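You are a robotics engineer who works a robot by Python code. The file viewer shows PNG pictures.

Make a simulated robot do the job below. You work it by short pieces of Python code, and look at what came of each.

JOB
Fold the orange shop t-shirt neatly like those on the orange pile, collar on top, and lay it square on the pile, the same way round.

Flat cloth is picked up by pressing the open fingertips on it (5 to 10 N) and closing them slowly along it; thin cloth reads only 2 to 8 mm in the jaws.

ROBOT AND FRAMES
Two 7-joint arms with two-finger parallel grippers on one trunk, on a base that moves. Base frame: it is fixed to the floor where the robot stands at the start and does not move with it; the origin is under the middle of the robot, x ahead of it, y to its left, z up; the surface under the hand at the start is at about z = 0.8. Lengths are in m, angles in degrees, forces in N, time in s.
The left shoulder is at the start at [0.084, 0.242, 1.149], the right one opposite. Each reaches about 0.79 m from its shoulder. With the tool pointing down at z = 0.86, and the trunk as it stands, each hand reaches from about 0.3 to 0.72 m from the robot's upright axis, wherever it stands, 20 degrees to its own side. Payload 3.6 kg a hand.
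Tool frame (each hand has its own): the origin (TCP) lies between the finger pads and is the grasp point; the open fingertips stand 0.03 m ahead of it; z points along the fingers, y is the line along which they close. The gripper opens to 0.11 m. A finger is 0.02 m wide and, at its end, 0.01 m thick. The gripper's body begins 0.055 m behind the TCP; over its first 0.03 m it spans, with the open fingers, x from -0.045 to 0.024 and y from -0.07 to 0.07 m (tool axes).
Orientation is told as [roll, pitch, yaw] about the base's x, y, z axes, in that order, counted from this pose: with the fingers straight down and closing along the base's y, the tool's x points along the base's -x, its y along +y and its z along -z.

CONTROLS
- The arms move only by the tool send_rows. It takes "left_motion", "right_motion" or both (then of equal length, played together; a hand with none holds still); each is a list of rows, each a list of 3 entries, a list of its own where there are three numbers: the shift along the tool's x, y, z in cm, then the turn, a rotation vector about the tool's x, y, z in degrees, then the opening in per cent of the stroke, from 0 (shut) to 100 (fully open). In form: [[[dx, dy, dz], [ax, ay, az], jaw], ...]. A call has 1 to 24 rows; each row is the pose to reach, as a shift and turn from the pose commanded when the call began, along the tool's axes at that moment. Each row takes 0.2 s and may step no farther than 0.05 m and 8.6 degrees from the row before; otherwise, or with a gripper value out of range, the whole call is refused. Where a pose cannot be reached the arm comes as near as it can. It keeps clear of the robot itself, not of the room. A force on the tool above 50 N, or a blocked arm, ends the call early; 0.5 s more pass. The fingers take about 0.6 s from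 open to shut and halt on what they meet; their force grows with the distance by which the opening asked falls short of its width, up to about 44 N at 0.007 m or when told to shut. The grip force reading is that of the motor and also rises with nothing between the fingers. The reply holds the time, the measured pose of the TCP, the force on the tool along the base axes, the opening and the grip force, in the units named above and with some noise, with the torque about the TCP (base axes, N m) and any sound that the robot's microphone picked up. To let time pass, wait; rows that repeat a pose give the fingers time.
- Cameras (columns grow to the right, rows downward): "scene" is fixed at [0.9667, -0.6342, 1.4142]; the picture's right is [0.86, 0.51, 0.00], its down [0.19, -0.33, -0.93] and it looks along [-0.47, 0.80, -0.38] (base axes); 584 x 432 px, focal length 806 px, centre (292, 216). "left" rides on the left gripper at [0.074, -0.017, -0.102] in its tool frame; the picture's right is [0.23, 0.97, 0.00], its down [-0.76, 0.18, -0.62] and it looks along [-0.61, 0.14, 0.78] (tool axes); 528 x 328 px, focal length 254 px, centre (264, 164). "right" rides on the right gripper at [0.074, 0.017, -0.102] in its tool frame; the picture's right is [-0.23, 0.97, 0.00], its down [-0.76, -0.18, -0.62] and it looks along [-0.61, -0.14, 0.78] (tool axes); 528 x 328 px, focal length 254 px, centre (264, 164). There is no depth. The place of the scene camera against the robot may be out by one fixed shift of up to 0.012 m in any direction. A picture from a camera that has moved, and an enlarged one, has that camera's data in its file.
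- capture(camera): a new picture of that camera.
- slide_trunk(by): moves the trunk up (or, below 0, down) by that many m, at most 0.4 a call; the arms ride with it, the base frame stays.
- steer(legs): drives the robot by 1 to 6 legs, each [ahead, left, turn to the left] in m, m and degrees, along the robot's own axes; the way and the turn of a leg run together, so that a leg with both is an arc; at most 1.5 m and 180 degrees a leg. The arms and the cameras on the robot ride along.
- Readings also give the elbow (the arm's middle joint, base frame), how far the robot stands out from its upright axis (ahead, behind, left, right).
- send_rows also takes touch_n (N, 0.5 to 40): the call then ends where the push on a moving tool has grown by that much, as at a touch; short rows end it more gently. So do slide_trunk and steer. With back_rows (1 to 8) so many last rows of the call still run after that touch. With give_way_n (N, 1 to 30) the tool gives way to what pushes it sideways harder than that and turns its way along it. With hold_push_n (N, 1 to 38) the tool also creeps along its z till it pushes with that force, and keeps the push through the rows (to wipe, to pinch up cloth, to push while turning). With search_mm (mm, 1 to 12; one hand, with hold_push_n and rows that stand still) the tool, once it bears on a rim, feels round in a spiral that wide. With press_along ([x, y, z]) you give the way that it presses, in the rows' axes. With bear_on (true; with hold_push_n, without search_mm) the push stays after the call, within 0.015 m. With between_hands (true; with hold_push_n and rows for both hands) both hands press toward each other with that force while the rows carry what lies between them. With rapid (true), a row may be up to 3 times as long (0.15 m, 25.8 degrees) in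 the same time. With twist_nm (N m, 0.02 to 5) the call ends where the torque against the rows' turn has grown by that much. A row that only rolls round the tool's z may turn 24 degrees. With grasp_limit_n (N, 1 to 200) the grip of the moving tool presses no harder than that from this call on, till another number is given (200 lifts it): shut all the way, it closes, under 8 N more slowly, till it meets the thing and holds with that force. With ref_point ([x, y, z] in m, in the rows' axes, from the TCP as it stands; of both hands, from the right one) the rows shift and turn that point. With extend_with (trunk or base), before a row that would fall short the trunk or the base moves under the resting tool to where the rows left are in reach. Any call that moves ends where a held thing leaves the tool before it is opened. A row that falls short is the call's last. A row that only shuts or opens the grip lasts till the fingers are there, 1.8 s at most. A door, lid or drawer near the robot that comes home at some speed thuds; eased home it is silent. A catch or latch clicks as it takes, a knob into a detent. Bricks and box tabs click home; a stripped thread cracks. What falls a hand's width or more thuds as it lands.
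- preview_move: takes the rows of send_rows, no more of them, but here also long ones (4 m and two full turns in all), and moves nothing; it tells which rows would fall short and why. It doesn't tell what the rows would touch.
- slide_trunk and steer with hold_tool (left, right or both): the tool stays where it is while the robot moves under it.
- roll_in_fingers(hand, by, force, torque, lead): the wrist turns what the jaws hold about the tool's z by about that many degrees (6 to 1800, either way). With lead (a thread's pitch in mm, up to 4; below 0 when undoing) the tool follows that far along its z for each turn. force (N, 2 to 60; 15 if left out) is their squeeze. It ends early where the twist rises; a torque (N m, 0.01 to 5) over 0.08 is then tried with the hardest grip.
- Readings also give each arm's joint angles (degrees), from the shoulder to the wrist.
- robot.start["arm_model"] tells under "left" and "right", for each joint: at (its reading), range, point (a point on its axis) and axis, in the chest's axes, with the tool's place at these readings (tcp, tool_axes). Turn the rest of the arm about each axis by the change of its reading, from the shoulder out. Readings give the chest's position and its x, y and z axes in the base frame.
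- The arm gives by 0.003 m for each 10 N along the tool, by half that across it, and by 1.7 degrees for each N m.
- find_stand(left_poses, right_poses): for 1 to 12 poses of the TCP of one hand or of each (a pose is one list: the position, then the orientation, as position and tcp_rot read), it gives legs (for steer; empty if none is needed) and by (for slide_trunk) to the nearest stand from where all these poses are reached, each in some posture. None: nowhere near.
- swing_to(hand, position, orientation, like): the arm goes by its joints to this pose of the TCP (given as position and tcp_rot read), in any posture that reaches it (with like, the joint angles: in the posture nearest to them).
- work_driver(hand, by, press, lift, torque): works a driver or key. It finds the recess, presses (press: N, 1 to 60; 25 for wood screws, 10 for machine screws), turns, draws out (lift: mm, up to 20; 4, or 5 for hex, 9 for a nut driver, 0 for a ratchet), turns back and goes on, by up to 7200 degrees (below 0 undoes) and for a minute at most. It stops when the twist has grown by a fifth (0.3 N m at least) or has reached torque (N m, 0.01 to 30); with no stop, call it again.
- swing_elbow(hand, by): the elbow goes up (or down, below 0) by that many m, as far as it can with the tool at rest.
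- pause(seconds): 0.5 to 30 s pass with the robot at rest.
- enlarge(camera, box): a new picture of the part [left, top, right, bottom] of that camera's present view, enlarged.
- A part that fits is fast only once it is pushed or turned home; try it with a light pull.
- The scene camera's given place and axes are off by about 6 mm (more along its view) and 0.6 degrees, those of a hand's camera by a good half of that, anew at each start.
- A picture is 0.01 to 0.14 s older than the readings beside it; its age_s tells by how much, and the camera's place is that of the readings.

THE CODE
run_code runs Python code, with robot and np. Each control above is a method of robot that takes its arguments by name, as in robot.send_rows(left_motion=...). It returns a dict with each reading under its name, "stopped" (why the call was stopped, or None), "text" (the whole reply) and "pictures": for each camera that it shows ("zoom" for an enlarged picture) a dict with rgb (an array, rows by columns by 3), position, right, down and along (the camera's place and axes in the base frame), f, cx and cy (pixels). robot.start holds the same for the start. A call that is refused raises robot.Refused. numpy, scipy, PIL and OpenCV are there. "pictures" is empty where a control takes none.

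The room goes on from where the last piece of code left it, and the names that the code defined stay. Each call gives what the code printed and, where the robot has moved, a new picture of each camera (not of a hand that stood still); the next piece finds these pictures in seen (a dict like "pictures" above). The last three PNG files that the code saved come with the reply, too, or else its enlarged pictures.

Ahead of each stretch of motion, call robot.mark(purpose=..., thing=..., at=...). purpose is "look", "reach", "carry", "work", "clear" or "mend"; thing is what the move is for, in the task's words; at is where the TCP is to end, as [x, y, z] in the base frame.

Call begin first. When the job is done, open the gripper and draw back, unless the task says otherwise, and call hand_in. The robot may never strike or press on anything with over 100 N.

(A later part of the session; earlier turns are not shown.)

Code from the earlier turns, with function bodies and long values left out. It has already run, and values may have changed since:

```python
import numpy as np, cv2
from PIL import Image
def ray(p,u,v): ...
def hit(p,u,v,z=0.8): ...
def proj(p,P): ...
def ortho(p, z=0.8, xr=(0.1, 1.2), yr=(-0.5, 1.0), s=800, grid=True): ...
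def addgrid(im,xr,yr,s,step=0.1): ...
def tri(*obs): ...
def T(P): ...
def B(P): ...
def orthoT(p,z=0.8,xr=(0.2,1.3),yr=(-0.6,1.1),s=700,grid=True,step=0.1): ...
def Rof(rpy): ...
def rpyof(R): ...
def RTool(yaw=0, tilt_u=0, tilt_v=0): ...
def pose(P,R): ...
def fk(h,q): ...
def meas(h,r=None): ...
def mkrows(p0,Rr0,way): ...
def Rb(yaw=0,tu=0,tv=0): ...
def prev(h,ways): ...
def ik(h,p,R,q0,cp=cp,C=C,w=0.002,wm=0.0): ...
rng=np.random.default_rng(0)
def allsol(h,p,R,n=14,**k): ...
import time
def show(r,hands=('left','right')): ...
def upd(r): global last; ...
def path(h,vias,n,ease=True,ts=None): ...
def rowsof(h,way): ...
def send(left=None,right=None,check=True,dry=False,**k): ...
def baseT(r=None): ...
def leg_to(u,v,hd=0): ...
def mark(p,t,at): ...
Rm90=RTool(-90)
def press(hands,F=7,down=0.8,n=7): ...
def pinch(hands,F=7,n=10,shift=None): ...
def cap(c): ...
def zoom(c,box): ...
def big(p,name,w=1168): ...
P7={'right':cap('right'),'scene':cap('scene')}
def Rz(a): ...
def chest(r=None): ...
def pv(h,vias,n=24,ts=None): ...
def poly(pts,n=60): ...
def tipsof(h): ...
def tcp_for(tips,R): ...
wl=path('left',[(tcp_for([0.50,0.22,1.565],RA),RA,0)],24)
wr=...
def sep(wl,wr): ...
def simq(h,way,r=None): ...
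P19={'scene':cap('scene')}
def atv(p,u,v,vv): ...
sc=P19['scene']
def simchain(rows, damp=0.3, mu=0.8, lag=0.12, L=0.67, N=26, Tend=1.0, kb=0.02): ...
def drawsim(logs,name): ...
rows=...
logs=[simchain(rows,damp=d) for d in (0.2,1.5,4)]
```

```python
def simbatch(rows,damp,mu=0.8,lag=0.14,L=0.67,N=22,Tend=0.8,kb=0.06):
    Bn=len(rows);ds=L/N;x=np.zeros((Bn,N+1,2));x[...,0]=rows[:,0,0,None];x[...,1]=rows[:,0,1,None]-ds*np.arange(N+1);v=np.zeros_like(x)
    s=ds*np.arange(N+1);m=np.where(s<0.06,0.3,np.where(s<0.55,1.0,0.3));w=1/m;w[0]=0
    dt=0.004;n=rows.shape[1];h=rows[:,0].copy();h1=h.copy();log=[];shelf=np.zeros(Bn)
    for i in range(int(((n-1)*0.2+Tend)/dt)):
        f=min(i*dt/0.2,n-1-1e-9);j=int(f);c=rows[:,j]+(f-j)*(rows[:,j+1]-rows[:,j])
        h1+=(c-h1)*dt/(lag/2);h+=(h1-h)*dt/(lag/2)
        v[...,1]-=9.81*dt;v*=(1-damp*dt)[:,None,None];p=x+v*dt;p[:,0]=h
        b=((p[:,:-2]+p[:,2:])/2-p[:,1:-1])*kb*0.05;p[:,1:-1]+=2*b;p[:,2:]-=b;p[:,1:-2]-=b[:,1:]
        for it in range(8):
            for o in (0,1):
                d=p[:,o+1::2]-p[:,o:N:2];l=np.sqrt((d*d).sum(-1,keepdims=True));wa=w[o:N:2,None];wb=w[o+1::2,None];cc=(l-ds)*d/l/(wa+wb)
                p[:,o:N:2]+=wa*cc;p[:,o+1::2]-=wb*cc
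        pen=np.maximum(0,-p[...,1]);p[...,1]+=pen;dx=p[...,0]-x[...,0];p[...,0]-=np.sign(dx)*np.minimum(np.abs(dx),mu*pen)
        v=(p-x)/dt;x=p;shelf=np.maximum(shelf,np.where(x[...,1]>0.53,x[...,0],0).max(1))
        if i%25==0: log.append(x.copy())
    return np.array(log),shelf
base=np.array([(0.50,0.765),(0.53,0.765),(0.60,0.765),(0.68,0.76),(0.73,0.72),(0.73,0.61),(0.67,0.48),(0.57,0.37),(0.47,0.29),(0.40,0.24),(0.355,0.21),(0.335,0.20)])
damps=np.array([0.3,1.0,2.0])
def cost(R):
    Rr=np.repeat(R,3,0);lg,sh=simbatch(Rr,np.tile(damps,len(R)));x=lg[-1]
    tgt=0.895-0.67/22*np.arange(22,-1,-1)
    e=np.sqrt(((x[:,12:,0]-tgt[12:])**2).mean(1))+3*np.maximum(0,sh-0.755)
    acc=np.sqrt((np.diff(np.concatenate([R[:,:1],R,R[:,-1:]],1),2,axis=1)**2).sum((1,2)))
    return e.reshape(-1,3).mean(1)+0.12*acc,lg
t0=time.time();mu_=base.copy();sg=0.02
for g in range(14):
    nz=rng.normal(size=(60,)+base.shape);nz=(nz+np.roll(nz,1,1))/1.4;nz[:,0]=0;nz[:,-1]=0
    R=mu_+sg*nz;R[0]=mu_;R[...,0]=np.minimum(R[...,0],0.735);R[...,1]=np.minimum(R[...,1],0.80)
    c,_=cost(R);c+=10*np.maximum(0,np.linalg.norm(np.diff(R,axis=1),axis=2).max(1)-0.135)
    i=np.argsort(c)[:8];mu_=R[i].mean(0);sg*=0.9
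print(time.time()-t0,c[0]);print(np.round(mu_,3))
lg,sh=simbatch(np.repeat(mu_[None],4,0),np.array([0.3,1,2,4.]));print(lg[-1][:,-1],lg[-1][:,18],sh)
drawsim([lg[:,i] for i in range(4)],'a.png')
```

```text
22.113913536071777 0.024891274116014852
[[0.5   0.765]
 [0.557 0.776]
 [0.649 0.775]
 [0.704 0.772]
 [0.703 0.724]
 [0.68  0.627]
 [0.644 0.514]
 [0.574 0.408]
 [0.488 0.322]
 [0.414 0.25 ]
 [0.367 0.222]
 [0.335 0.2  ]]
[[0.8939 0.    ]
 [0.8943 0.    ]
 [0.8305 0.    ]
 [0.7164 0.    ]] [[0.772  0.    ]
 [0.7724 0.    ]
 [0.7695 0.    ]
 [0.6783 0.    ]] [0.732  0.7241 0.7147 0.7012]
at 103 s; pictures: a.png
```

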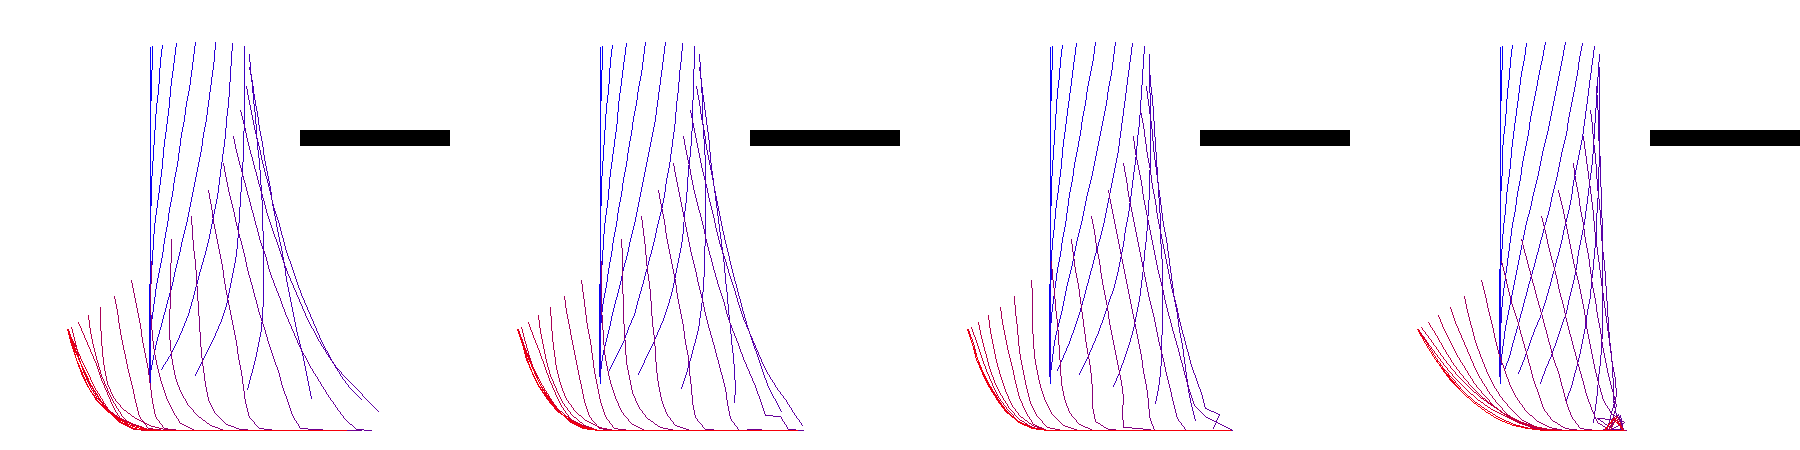

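```python
TR=np.array([(0.555,0.772),(0.648,0.773),(0.712,0.768),(0.714,0.722),(0.690,0.627),(0.650,0.514),(0.577,0.408),(0.490,0.322),(0.418,0.255),(0.368,0.220),(0.338,0.20),(0.335,0.20)])
tl_=[74,77,80,78,70,58,46,35,26,18,14,13];tr_=[63,68,72,70,62,52,42,32,24,17,13,12]
wl=[];wr=[]
for i,(u,h) in enumerate(TR):
    Ra=RTool(-90,tl_[i]);Rb_=RTool(-90,tr_[i]);f=np.clip((i-6)/5,0,1)
    wl.append((B(tcp_for([u,0.22,0.8+h],Ra)),Ra,0));wr.append((B(tcp_for([u+0.02*f,-0.291,0.8+h-0.058-0.005*f],Rb_)),Rb_,0))
print(sep(wl,wr));send(wl,wr,dry=True)
print(simq('left',wl));print(simq('right',wr))
```

```text
[0.514 0.514 0.514 0.514 0.514 0.514 0.514 0.514 0.515 0.515 0.515 0.515]
every row is in reach
[[122.  50. -78.  98.  83. -85. -15.   0.   0.]
 [116.  39. -78.  77.  73. -70. -28.   0.   0.]
 [113.  30. -78.  58.  67. -56. -38.   0.   0.]
 [109.  33. -78.  64.  64. -57. -34.   0.   0.]
 [102.  40. -80.  78.  64. -63. -25.   0.   0.]
 [ 96.  46. -83.  89.  69. -69. -19.   0.   0.]
 [ 90.  53. -87. 103.  72. -75. -10.   0.   0.]
 [ 83.  59. -91. 116.  74. -79.  -3.   0.   0.]
 [ 76.  63. -93. 122.  73. -81.   1.   0.   0.]
 [ 72.  64. -94. 125.  76. -83.   2.   0.   0.]
 [ 68.  65. -94. 127.  77. -84.   3.   0.   0.]
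 [ 67.  65. -92. 127.  78. -85.   3.   0.   0.]]
[[ 142.   44. -110.   98. -126.   74.  -52.    0.    0.]
 [ 130.   36. -107.   78. -128.   62.  -54.    0.    0.]
 [ 122.   28. -105.   61. -127.   52.  -56.    0.    0.]
 [ 119.   30. -106.   65. -130.   51.  -51.    0.    0.]
 [ 116.   35. -109.   76. -134.   54.  -45.    0.    0.]
 [ 110.   39. -111.   86. -137.   57.  -40.    0.    0.]
 [ 103.   44. -114.  100. -143.   61.  -34.    0.    0.]
 [  96.   49. -116.  110. -148.   66.  -30.    0.    0.]
 [  87.   51. -117.  114. -152.   67.  -27.    0.    0.]
 [  82.   51. -117.  116. -150.   69.  -28.    0.    0.]
 [  78.   51. -116.  116. -150.   69.  -29.    0.    0.]
 [  77.   51. -114.  115. -148.   70.  -31.    0.    0.]]
at 103 s; pictures: scene
```

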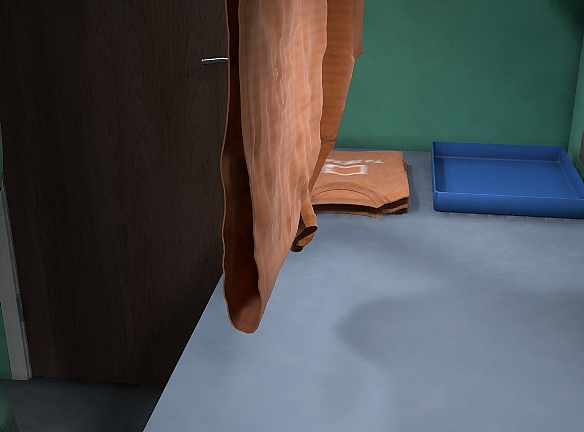

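```python
mark('mend','orange t-shirt: lay it flat, face down',[0.33,0.22,1.03])
r=send(wl,wr,rapid=True)
P20={'scene':cap('scene'),'left':cap('left'),'right':cap('right')}
big(zoom('scene',[160,180,584,432]),'a.png')
Image.fromarray(orthoT(P20['scene'],xr=(0.3,1.0),yr=(-0.3,0.6),s=1100,step=0.05)).save('b.png')
```

```text
t 105.5 stopped None
left T [0.3302 0.2229 1.0284] rotT [ 13.    0.1 -90.2] F [ 0.1  0.1 -0.2] w 0.0038 gf 14.3 q [  77.   64. -104.  126.   77.  -80.    3.]
right T [ 0.3504 -0.2915  0.9651] rotT [ 12.1  -0.1 -90. ] F [0.7 0.4 0. ] w 0.0028 gf 13.6 q [  88.   47. -128.  114. -144.   62.  -23.]
at 107 s; pictures: scene, right, left, a.png, b.png
```

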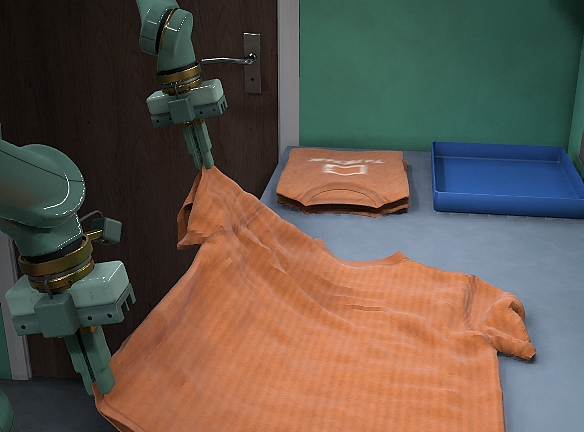

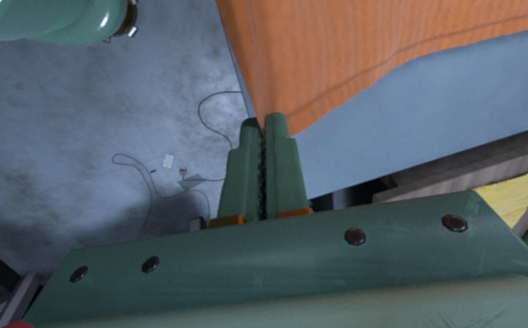

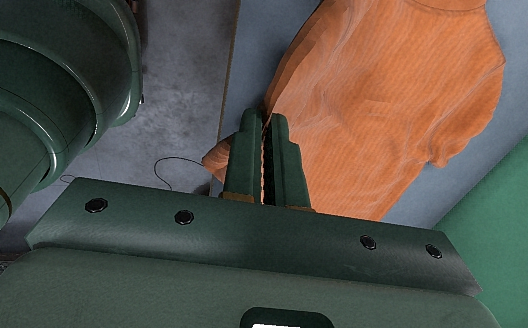

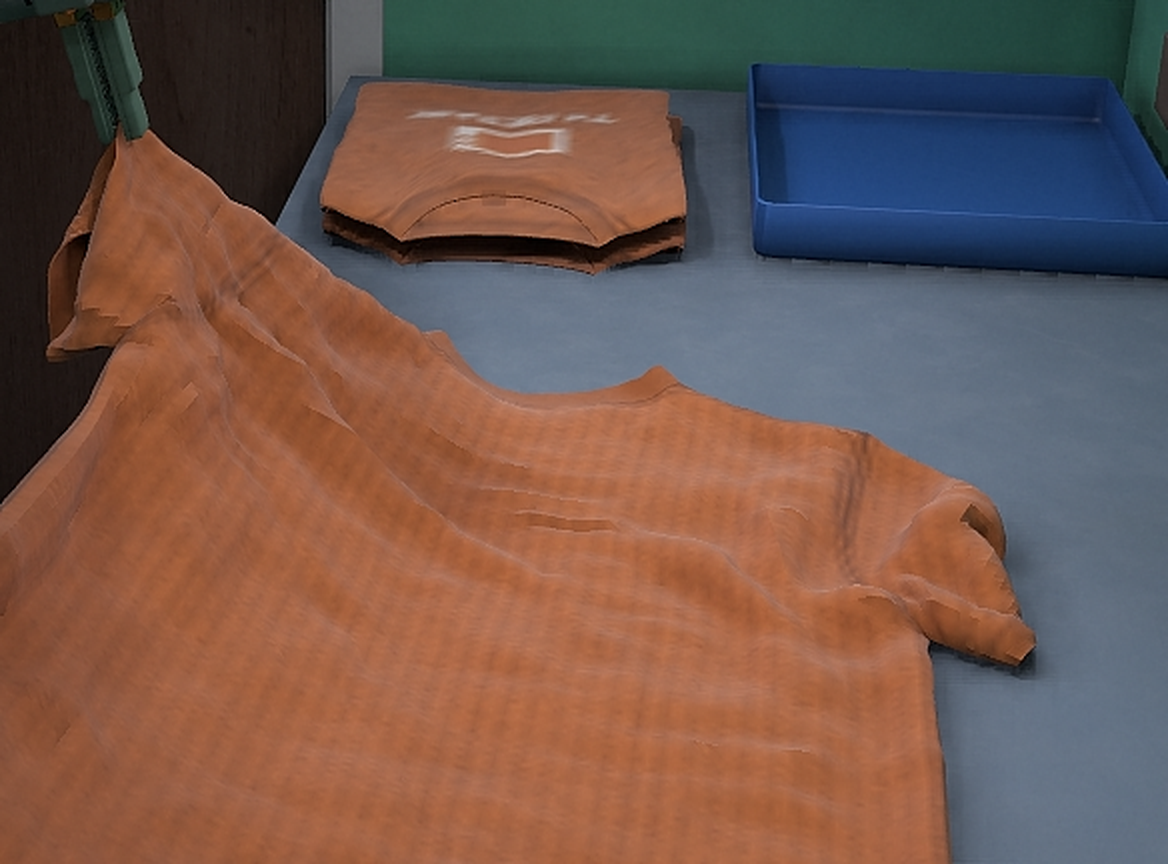

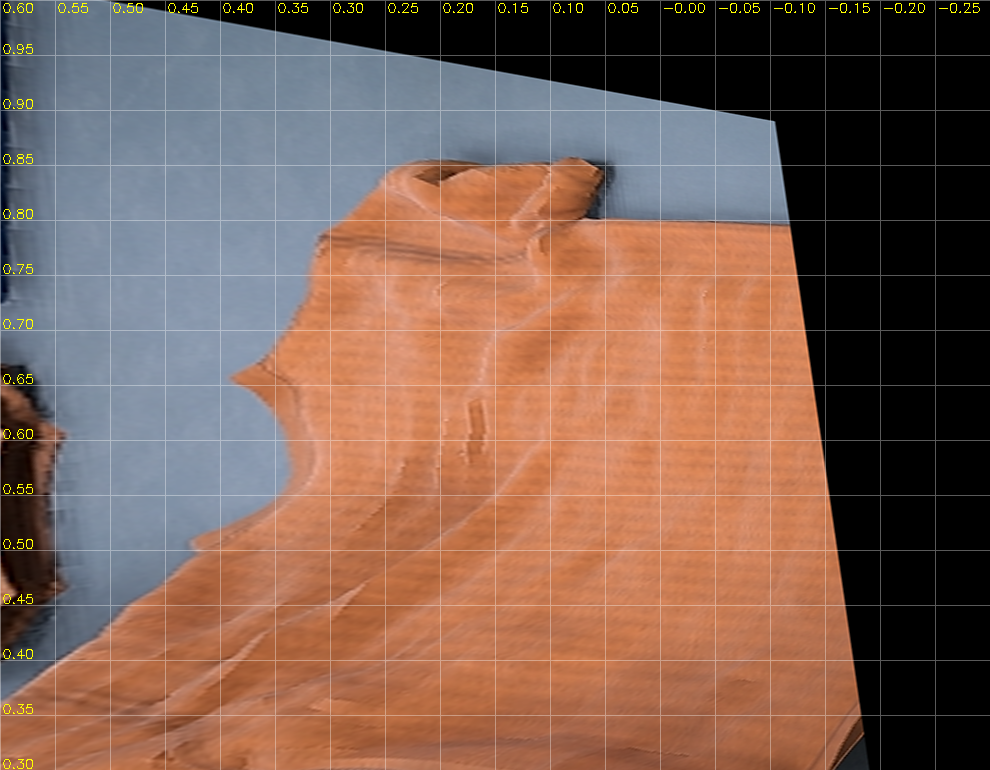

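```python
mark('work','orange t-shirt: square it and fold the near side over',[0.56,0.22,0.85])
Ra=RTool(-90,5)
wl=path('left',[(tcp_for([0.295,0.222,0.985],Ra),Ra,0)],6)
wr=path('right',[(tcp_for([0.332,-0.293,0.922],Ra),Ra,0)],6)
r=send(wl,wr)
P21={'scene':cap('scene'),'left':cap('left'),'right':cap('right')}
a=orthoT(P21['left'],xr=(0.3,0.95),yr=(-0.15,0.45),s=1000,step=0.05);b=orthoT(P21['right'],xr=(0.3,0.95),yr=(-0.45,-0.1),s=1000,step=0.05)
Image.fromarray(np.hstack([a,b])).save('a.png')
Image.fromarray(orthoT(P21['scene'],xr=(0.3,1.0),yr=(-0.3,0.6),s=1100,step=0.05)).save('b.png')
```

```text
t 108.2 stopped None
left T [0.2921 0.221  1.0148] rotT [  5.3   0.  -90.2] F [ 0.1 -0.3 -0.1] w 0.0038 gf 13.7 q [  76.   65. -106.  128.   83.  -82.    3.]
right T [ 0.3299 -0.2931  0.9518] rotT [  5.3  -0.1 -89.9] F [0.2 0.1 0. ] w 0.0028 gf 14.5 q [  86.   46. -128.  113. -136.   62.  -28.]
at 110 s; pictures: scene, right, left, a.png, b.png
```

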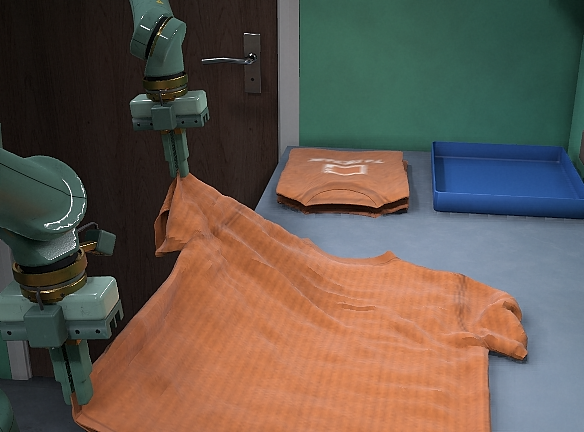

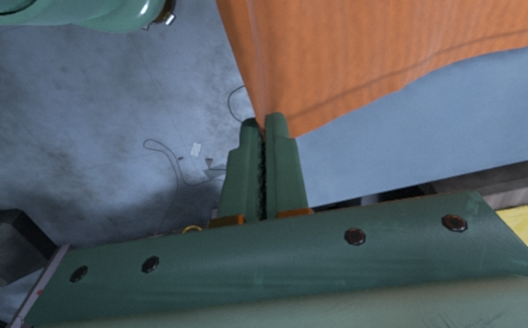

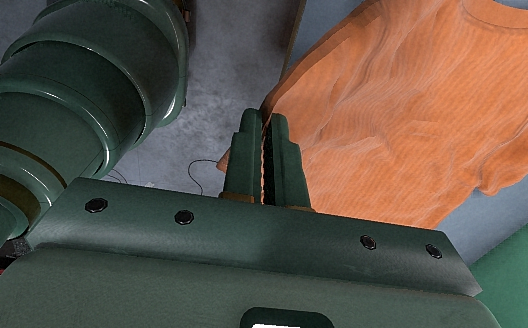

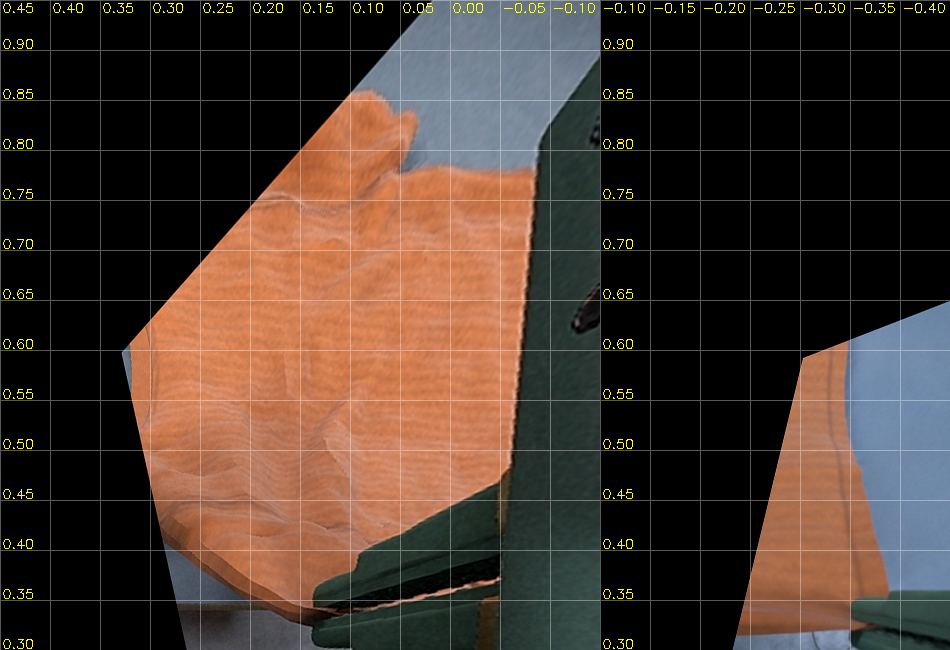

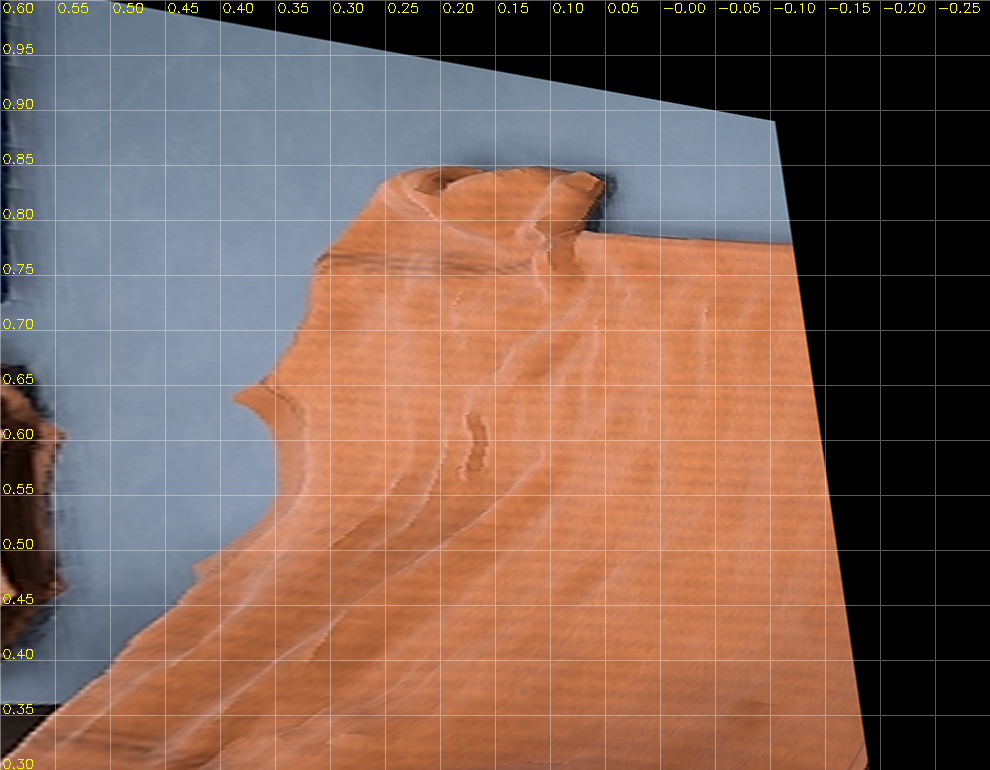

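```python
def tv(tips,R,j=0): return (tcp_for(tips,R),R,j)
wl=path('left',[tv([0.35,0.218,0.966],RTool(-90,3)),tv([0.42,0.214,0.958],Rm90)],7)
wr=path('right',[tv([0.345,-0.294,0.888],RTool(-90,2)),tv([0.385,-0.296,0.878],RTool(-90,-5))],7)
r=send(wl,wr)
r=upd(robot.slide_trunk(by=-0.23,hold_tool='both'));show(r);print(T(r['chest position']),r['chest axes'][0])
wl=path('left',[tv([0.52,0.208,0.922],RTool(-90,-5)),tv([0.577,0.205,0.825],RTool(-90,-10))],11)
wr=path('right',[tv([0.43,-0.299,0.860],RTool(-90,-20)),tv([0.455,-0.300,0.820],RTool(-90,-35))],11)
r=send(wl,wr)
P22={'scene':cap('scene'),'left':cap('left'),'right':cap('right')}
a=orthoT(P22['left'],z=0.805,xr=(0.3,0.8),yr=(0.0,0.4),s=1500,step=0.05);b=orthoT(P22['right'],z=0.805,xr=(0.3,0.8),yr=(-0.4,0.0),s=1500,step=0.05)
Image.fromarray(np.hstack([a,b])).save('a.png')
big(zoom('scene',[220,215,420,365]),'b.png')
```

```text
t 112.3 stopped None
left T [0.4201 0.2154 0.9882] rotT [  0.    0.  -89.8] F [-0.4 -0.3  0. ] w 0.0038 gf 13.3 q [  77.   46. -103.   92.  101.  -80.  -18.]
right T [ 0.3872 -0.2959  0.9078] rotT [ -5.3  -0.1 -90.1] F [ 0.7 -0.6  0.2] w 0.0028 gf 14.3 q [  80.   36. -124.   85. -109.   61.  -54.]
t 116.9 stopped None
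left T [0.4198 0.2151 0.9885] rotT [ -0.1   0.4 -89.5] F [-0.6 -0.2 -0.1] w 0.0038 gf 13.8 q [ 116.   59.  -98.  117.  134. -111.    4.]
right T [ 0.3871 -0.2962  0.9082] rotT [ -5.2  -0.1 -89.9] F [0.3 0.2 0.2] w 0.0028 gf 13.9 q [ 122.   53. -122.  121. -108.   88.  -53.]
[ 0.0393 -0.0513  1.1327] [0.907, 0.3701, -0.2007]
t 120.5 stopped None
left T [0.5826 0.2031 0.8544] rotT [ -9.8  -0.6 -90.5] F [-0.2 -0.1  0.3] w 0.0038 gf 14.0 q [  94.   27.  -93.   53.  128. -108.  -30.]
right T [ 0.4729 -0.3003  0.8445] rotT [-35.    0.3 -90.3] F [ 0.5 -0.2  0.4] w 0.0028 gf 13.8 q [ 106.   27. -127.   65.  -88.  111.  -99.]
at 121 s; pictures: scene, right, left, a.png, b.png
```

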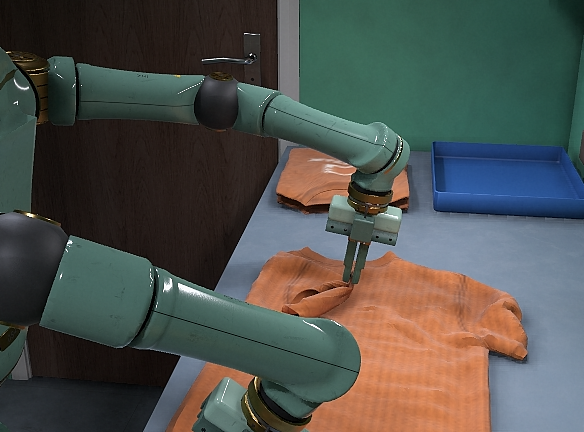

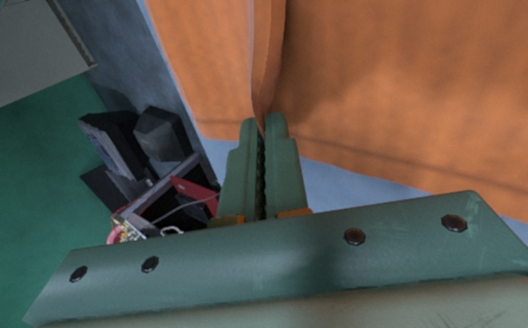

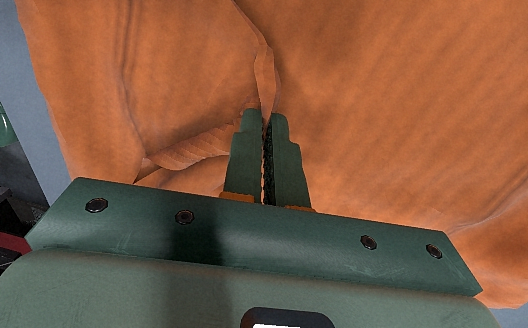

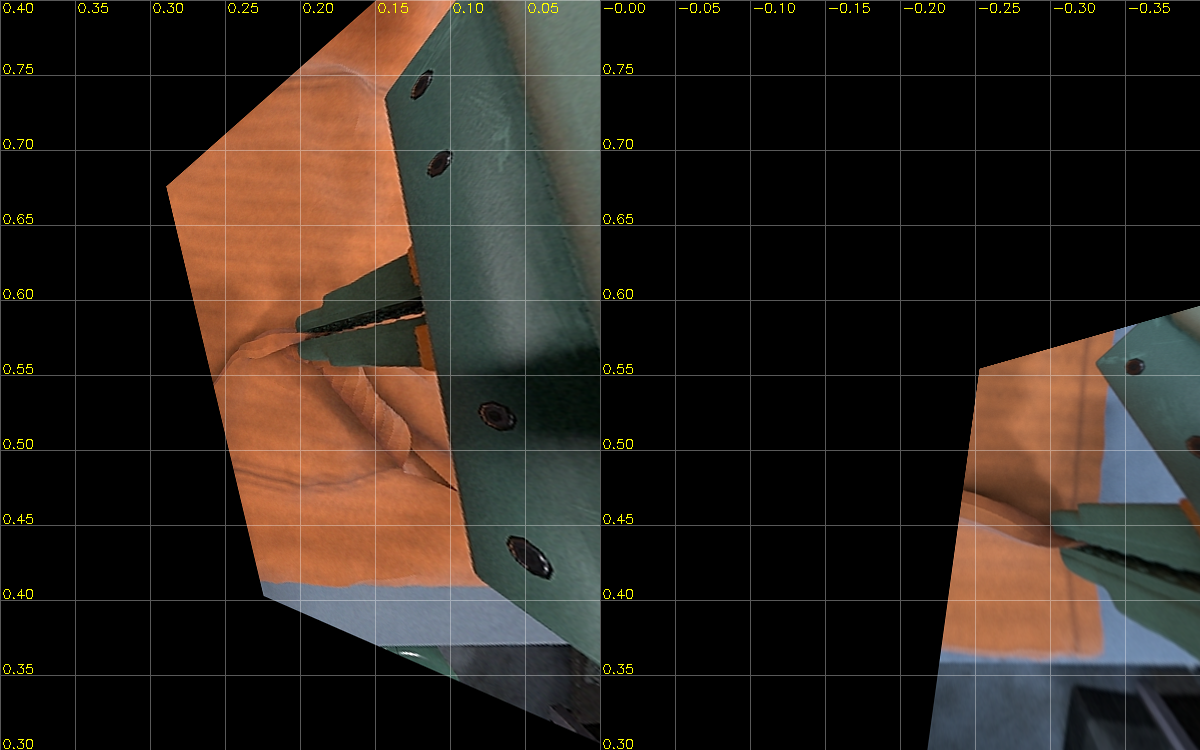

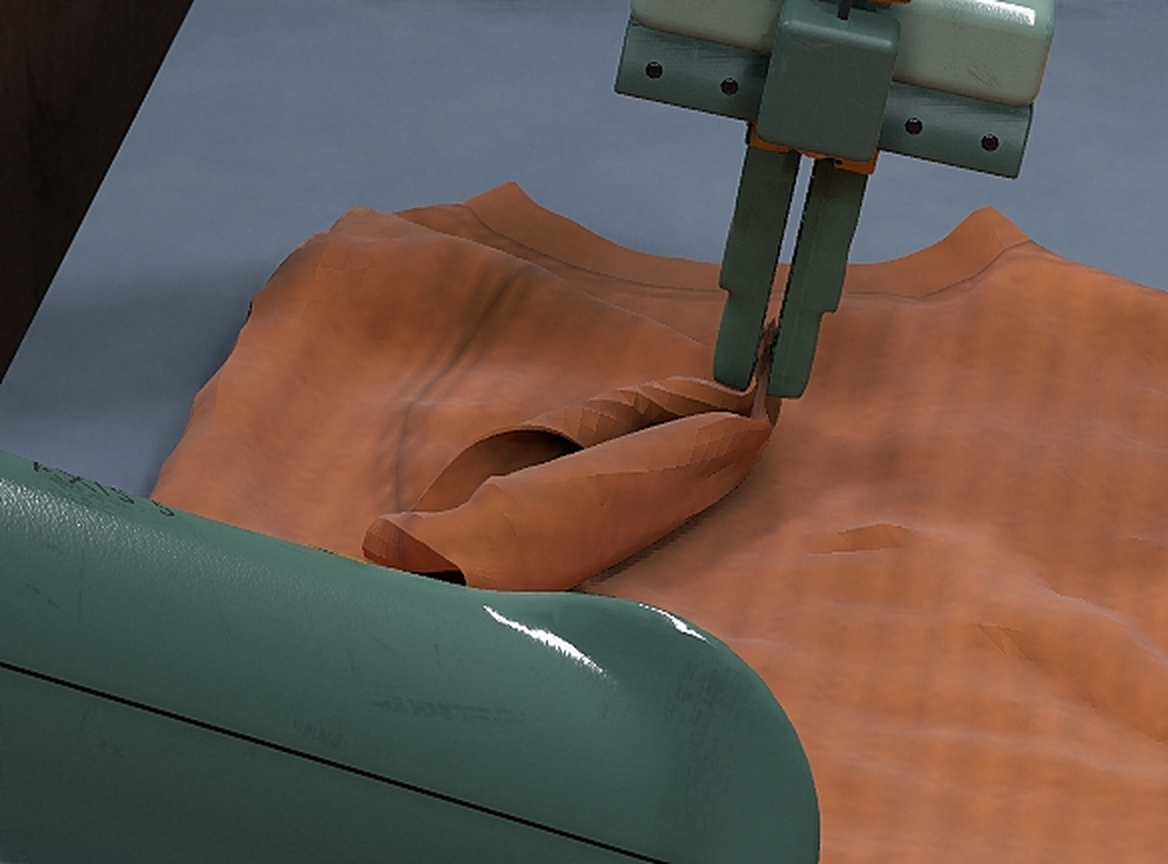

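```python
wr=path('right',[tv([0.485,-0.302,0.819],RTool(-90,-38))],4)
wl=path('left',[tv([0.583,0.204,0.821],RTool(-90,-10))],4)
r=send(wl,wr)
P22={'scene':cap('scene'),'left':cap('left'),'right':cap('right')}
a=orthoT(P22['left'],z=0.803,xr=(0.3,0.8),yr=(0.0,0.4),s=1500,step=0.05);b=orthoT(P22['right'],z=0.807,xr=(0.3,0.8),yr=(-0.4,0.0),s=1500,step=0.05)
Image.fromarray(np.hstack([a,b])).save('a.png')
Image.fromarray(orthoT(P22['scene'],z=0.803,xr=(0.3,1.0),yr=(-0.3,0.6),s=1100,step=0.05)).save('b.png')
```

```text
t 121.8 stopped None
left T [0.5883 0.2035 0.8501] rotT [-10.5   0.4 -90.1] F [-0.4 -0.4  0.4] w 0.0038 gf 14.4 q [  94.   24.  -94.   48.  128. -110.  -31.]
right T [ 0.5028 -0.3025  0.8427] rotT [-37.8  -0.2 -90. ] F [0.2 0.2 0.7] w 0.0028 gf 14.2 q [ 101.   18. -129.   45.  -91.  123. -114.]
at 123 s; pictures: scene, right, left, a.png, b.png
```

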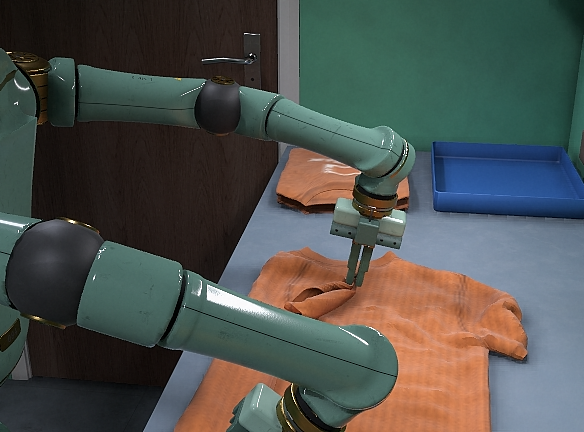

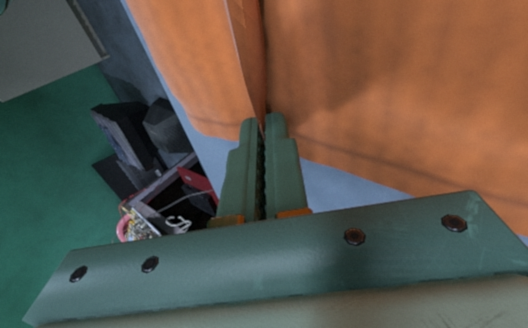

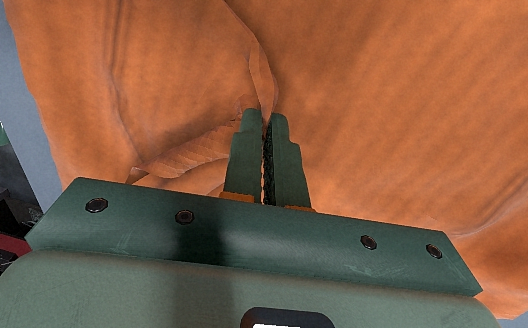

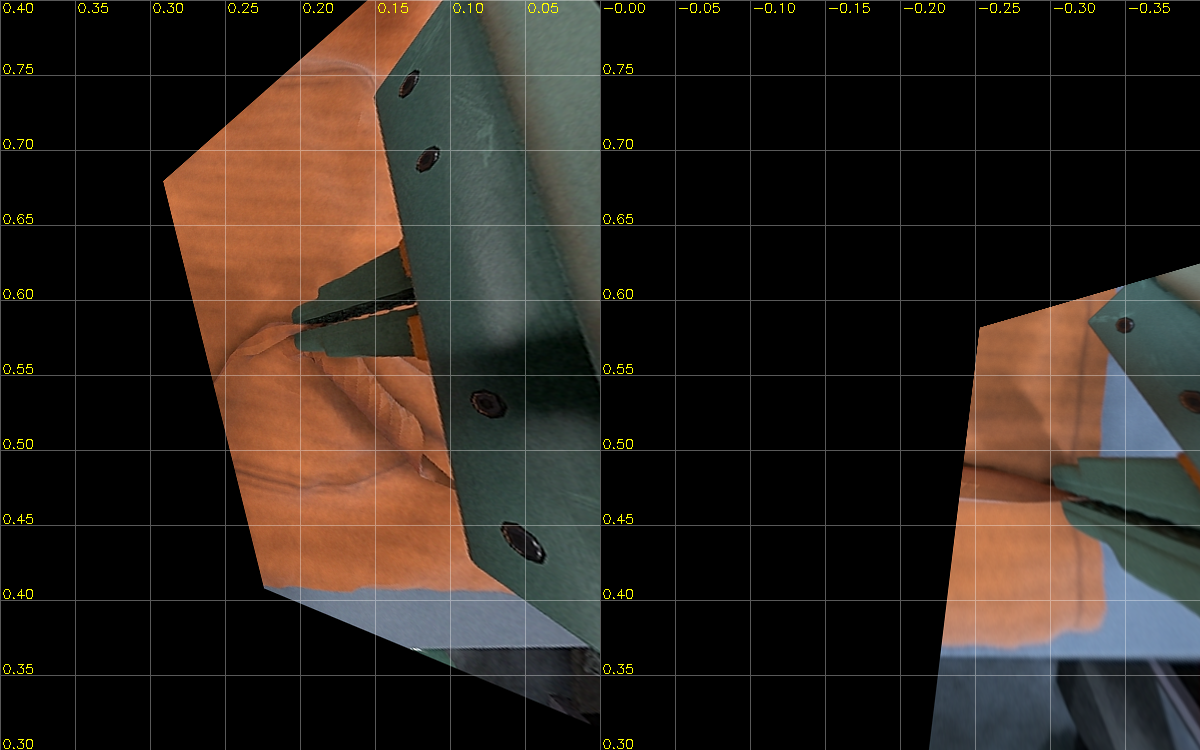

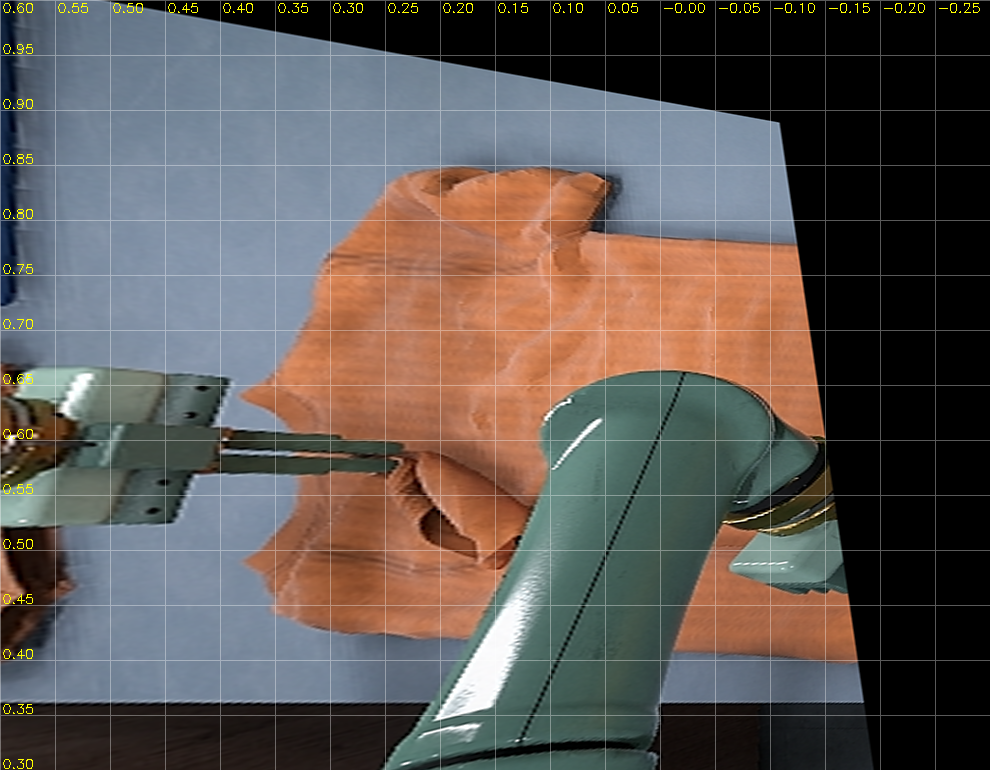

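```python
mark('clear','orange t-shirt, near side',[0.59,0.204,0.90])
Ra=RTool(-90,-8);Rc2=RTool(-90,-30)
wl=path('left',[tv([0.593,0.204,0.823],Ra,25)],3,ease=False);wr=path('right',[tv([0.494,-0.302,0.824],Rc2,25)],3,ease=False)
wl+=[(B(tcp_for([0.593,0.204,0.823+d],Ra)),Ra,30) for d in (0.004,0.015,0.032,0.045)]
wr+=[(B(tcp_for([0.494+d*0.3,-0.302,0.824+d],RTool(-90,-30+d*300))),RTool(-90,-30+d*300),30) for d in (0.004,0.015,0.032,0.045)]
r=send(wl,wr)
big(zoom('scene',[220,215,420,365]),'b.png')
```

```text
t 125.2 stopped None
left T [0.5963 0.205  0.8975] rotT [ -7.9  -0.1 -89.6] F [-0.5  0.   0.2] w 0.0329 gf 0.0 q [  99.   26.  -95.   52.  132. -111.  -28.]
right T [ 0.5162 -0.3013  0.8978] rotT [-16.6   0.1 -89.8] F [ 0.  -0.2  0.1] w 0.0325 gf 0.0 q [ 113.   33. -119.   74.  -96.  102.  -88.]
at 125 s; pictures: scene, right, left, b.png
```

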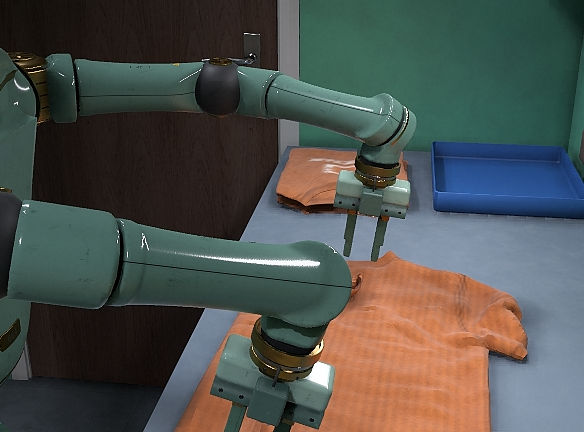

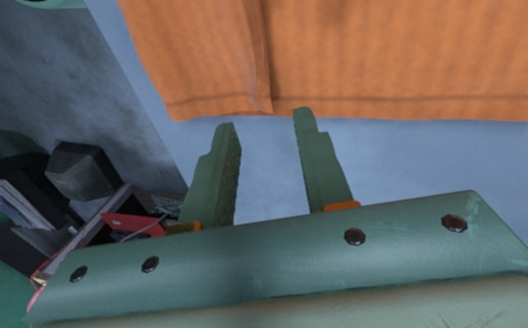

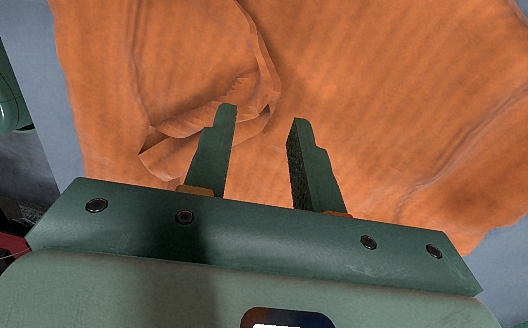

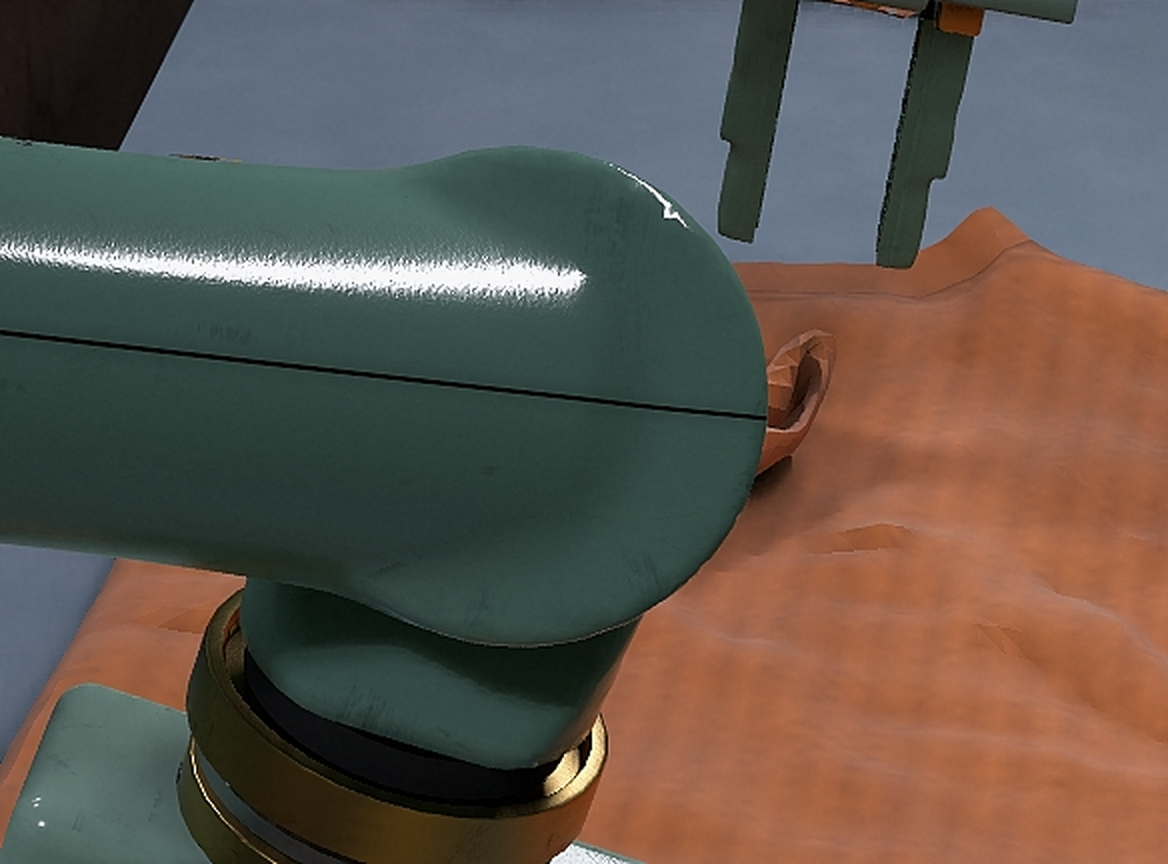

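```python
print([atv(P7['scene'],u,v,vv) for u,v in [(130,320),(122,352),(100,385)] for vv in (-0.03,0.02)])
mark('reach','orange t-shirt, far sleeve and far hem corner',[0.82,0.21,0.83])
r=upd(robot.steer(legs=[leg_to(0.158,-0.06)])); show(r); print(baseT())
P23={'scene':cap('scene'),'left':cap('left'),'right':cap('right')}
a=orthoT(P23['left'],z=0.815,xr=(0.5,0.95),yr=(0.0,0.35),s=1700,step=0.05);b=orthoT(P23['right'],z=0.805,xr=(0.5,0.95),yr=(-0.45,-0.15),s=1700,step=0.05)
Image.fromarray(np.hstack([a,b])).save('a.png')
zs=zoom('scene',[430,260,560,380]);big(zs,'b.png')
```

```text
[array([ 0.2977, -0.03  ,  0.8648]), array([0.2783, 0.02  , 0.835 ]), array([ 0.282 , -0.03  ,  0.8126]), array([0.2618, 0.02  , 0.78  ]), array([ 0.2445, -0.03  ,  0.7546]), array([0.2223, 0.02  , 0.7189])]
t 128.7 stopped None
left T [0.7869 0.1936 0.8967] rotT [ -8.   -0.2 -89.6] F [-0.1 -0.2  0.4] w 0.0329 gf 0.1 q [  99.   26.  -95.   52.  132. -111.  -28.]
right T [ 0.7058 -0.3124  0.897 ] rotT [-16.7   0.1 -89.9] F [0.5 0.2 0.3] w 0.0325 gf 0.1 q [ 113.   33. -119.   74.  -96.  102.  -88.]
[ 0.1571 -0.0649 -0.3   ]
at 129 s; pictures: scene, right, left, a.png, b.png
```

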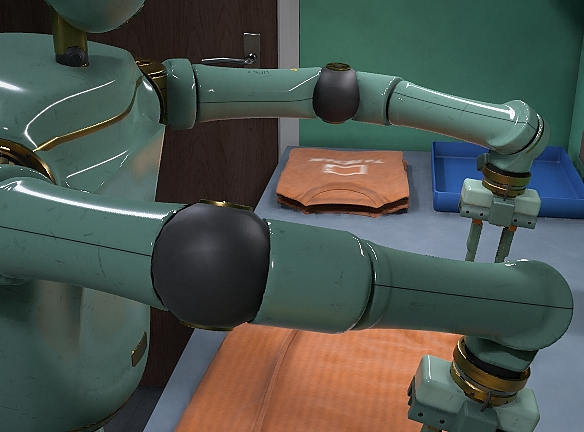

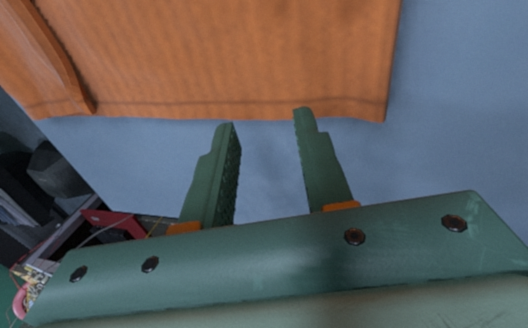

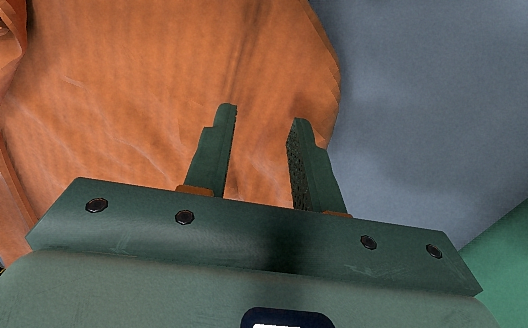

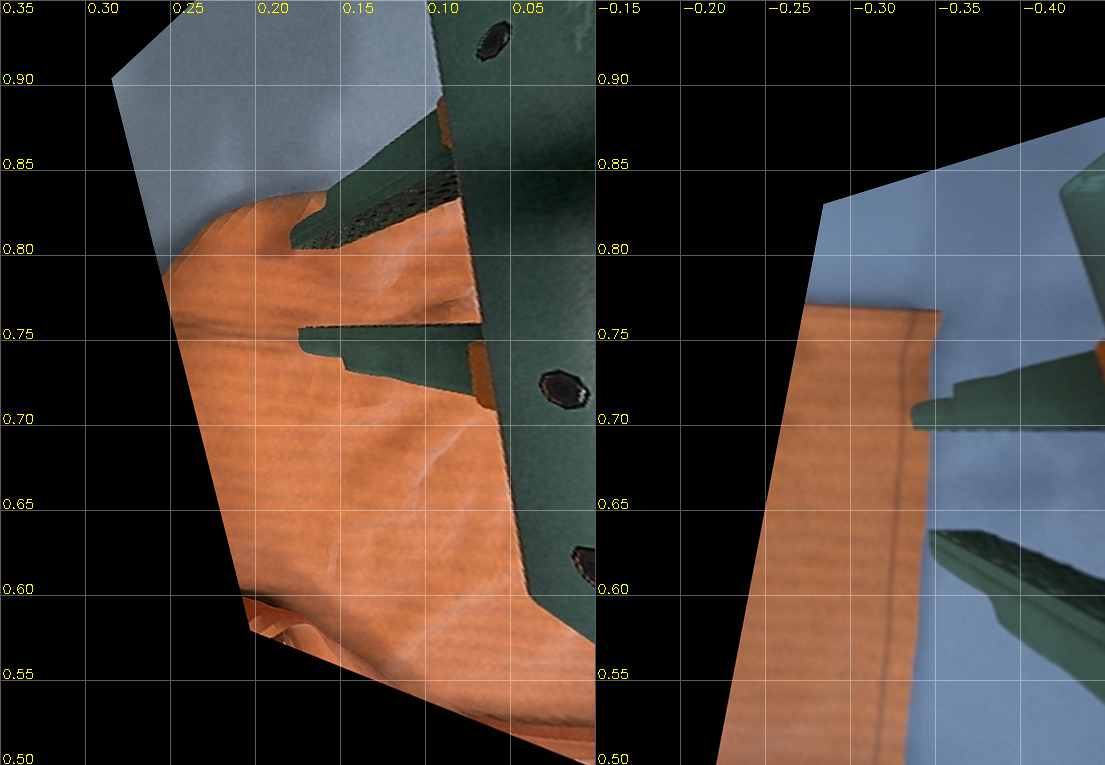

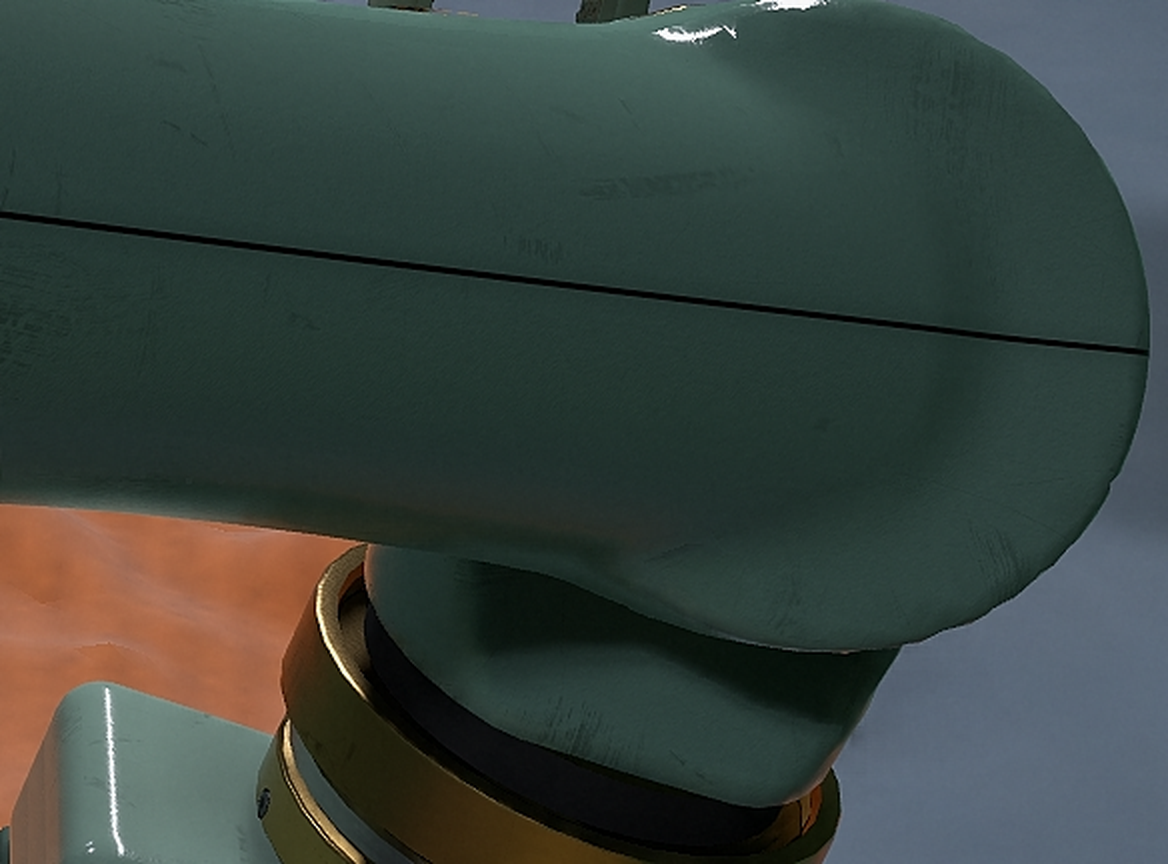

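```python
wl=path('left',[([0.815,0.180,0.885],RTool(-90,0),46),([0.821,0.178,0.845],RTool(-90,2),46)],8)
wr=path('right',[([0.748,-0.328,0.875],RTool(-90,-4),33),([0.758,-0.332,0.848],Rm90,33)],8)
send(wl,wr,dry=True);print(simq('left',wl)[-1])
r=send(wl,wr)
P24={'left':cap('left'),'right':cap('right')}
big(zoom('left',[130,20,410,194]),'a.png');big(zoom('right',[130,20,430,206]),'b.png')
```

```text
every row is in reach
[  88.   22.  -78.   48.  107. -102.  -34.    0.    0.]
t 130.7 stopped None
left T [0.8209 0.1776 0.8449] rotT [  2.    0.  -90.1] F [-0.3 -0.1  0.2] w 0.0493 gf 0.0 q [ 93.  23. -92.  48. 116. -94. -36.]
right T [ 0.7579 -0.332   0.8479] rotT [ -0.1   0.2 -90. ] F [0.3 0.2 0.2] w 0.0357 gf 0.0 q [ 106.   35. -116.   73. -102.   82.  -79.]
at 131 s; pictures: scene, right, left, a.png, b.png
```

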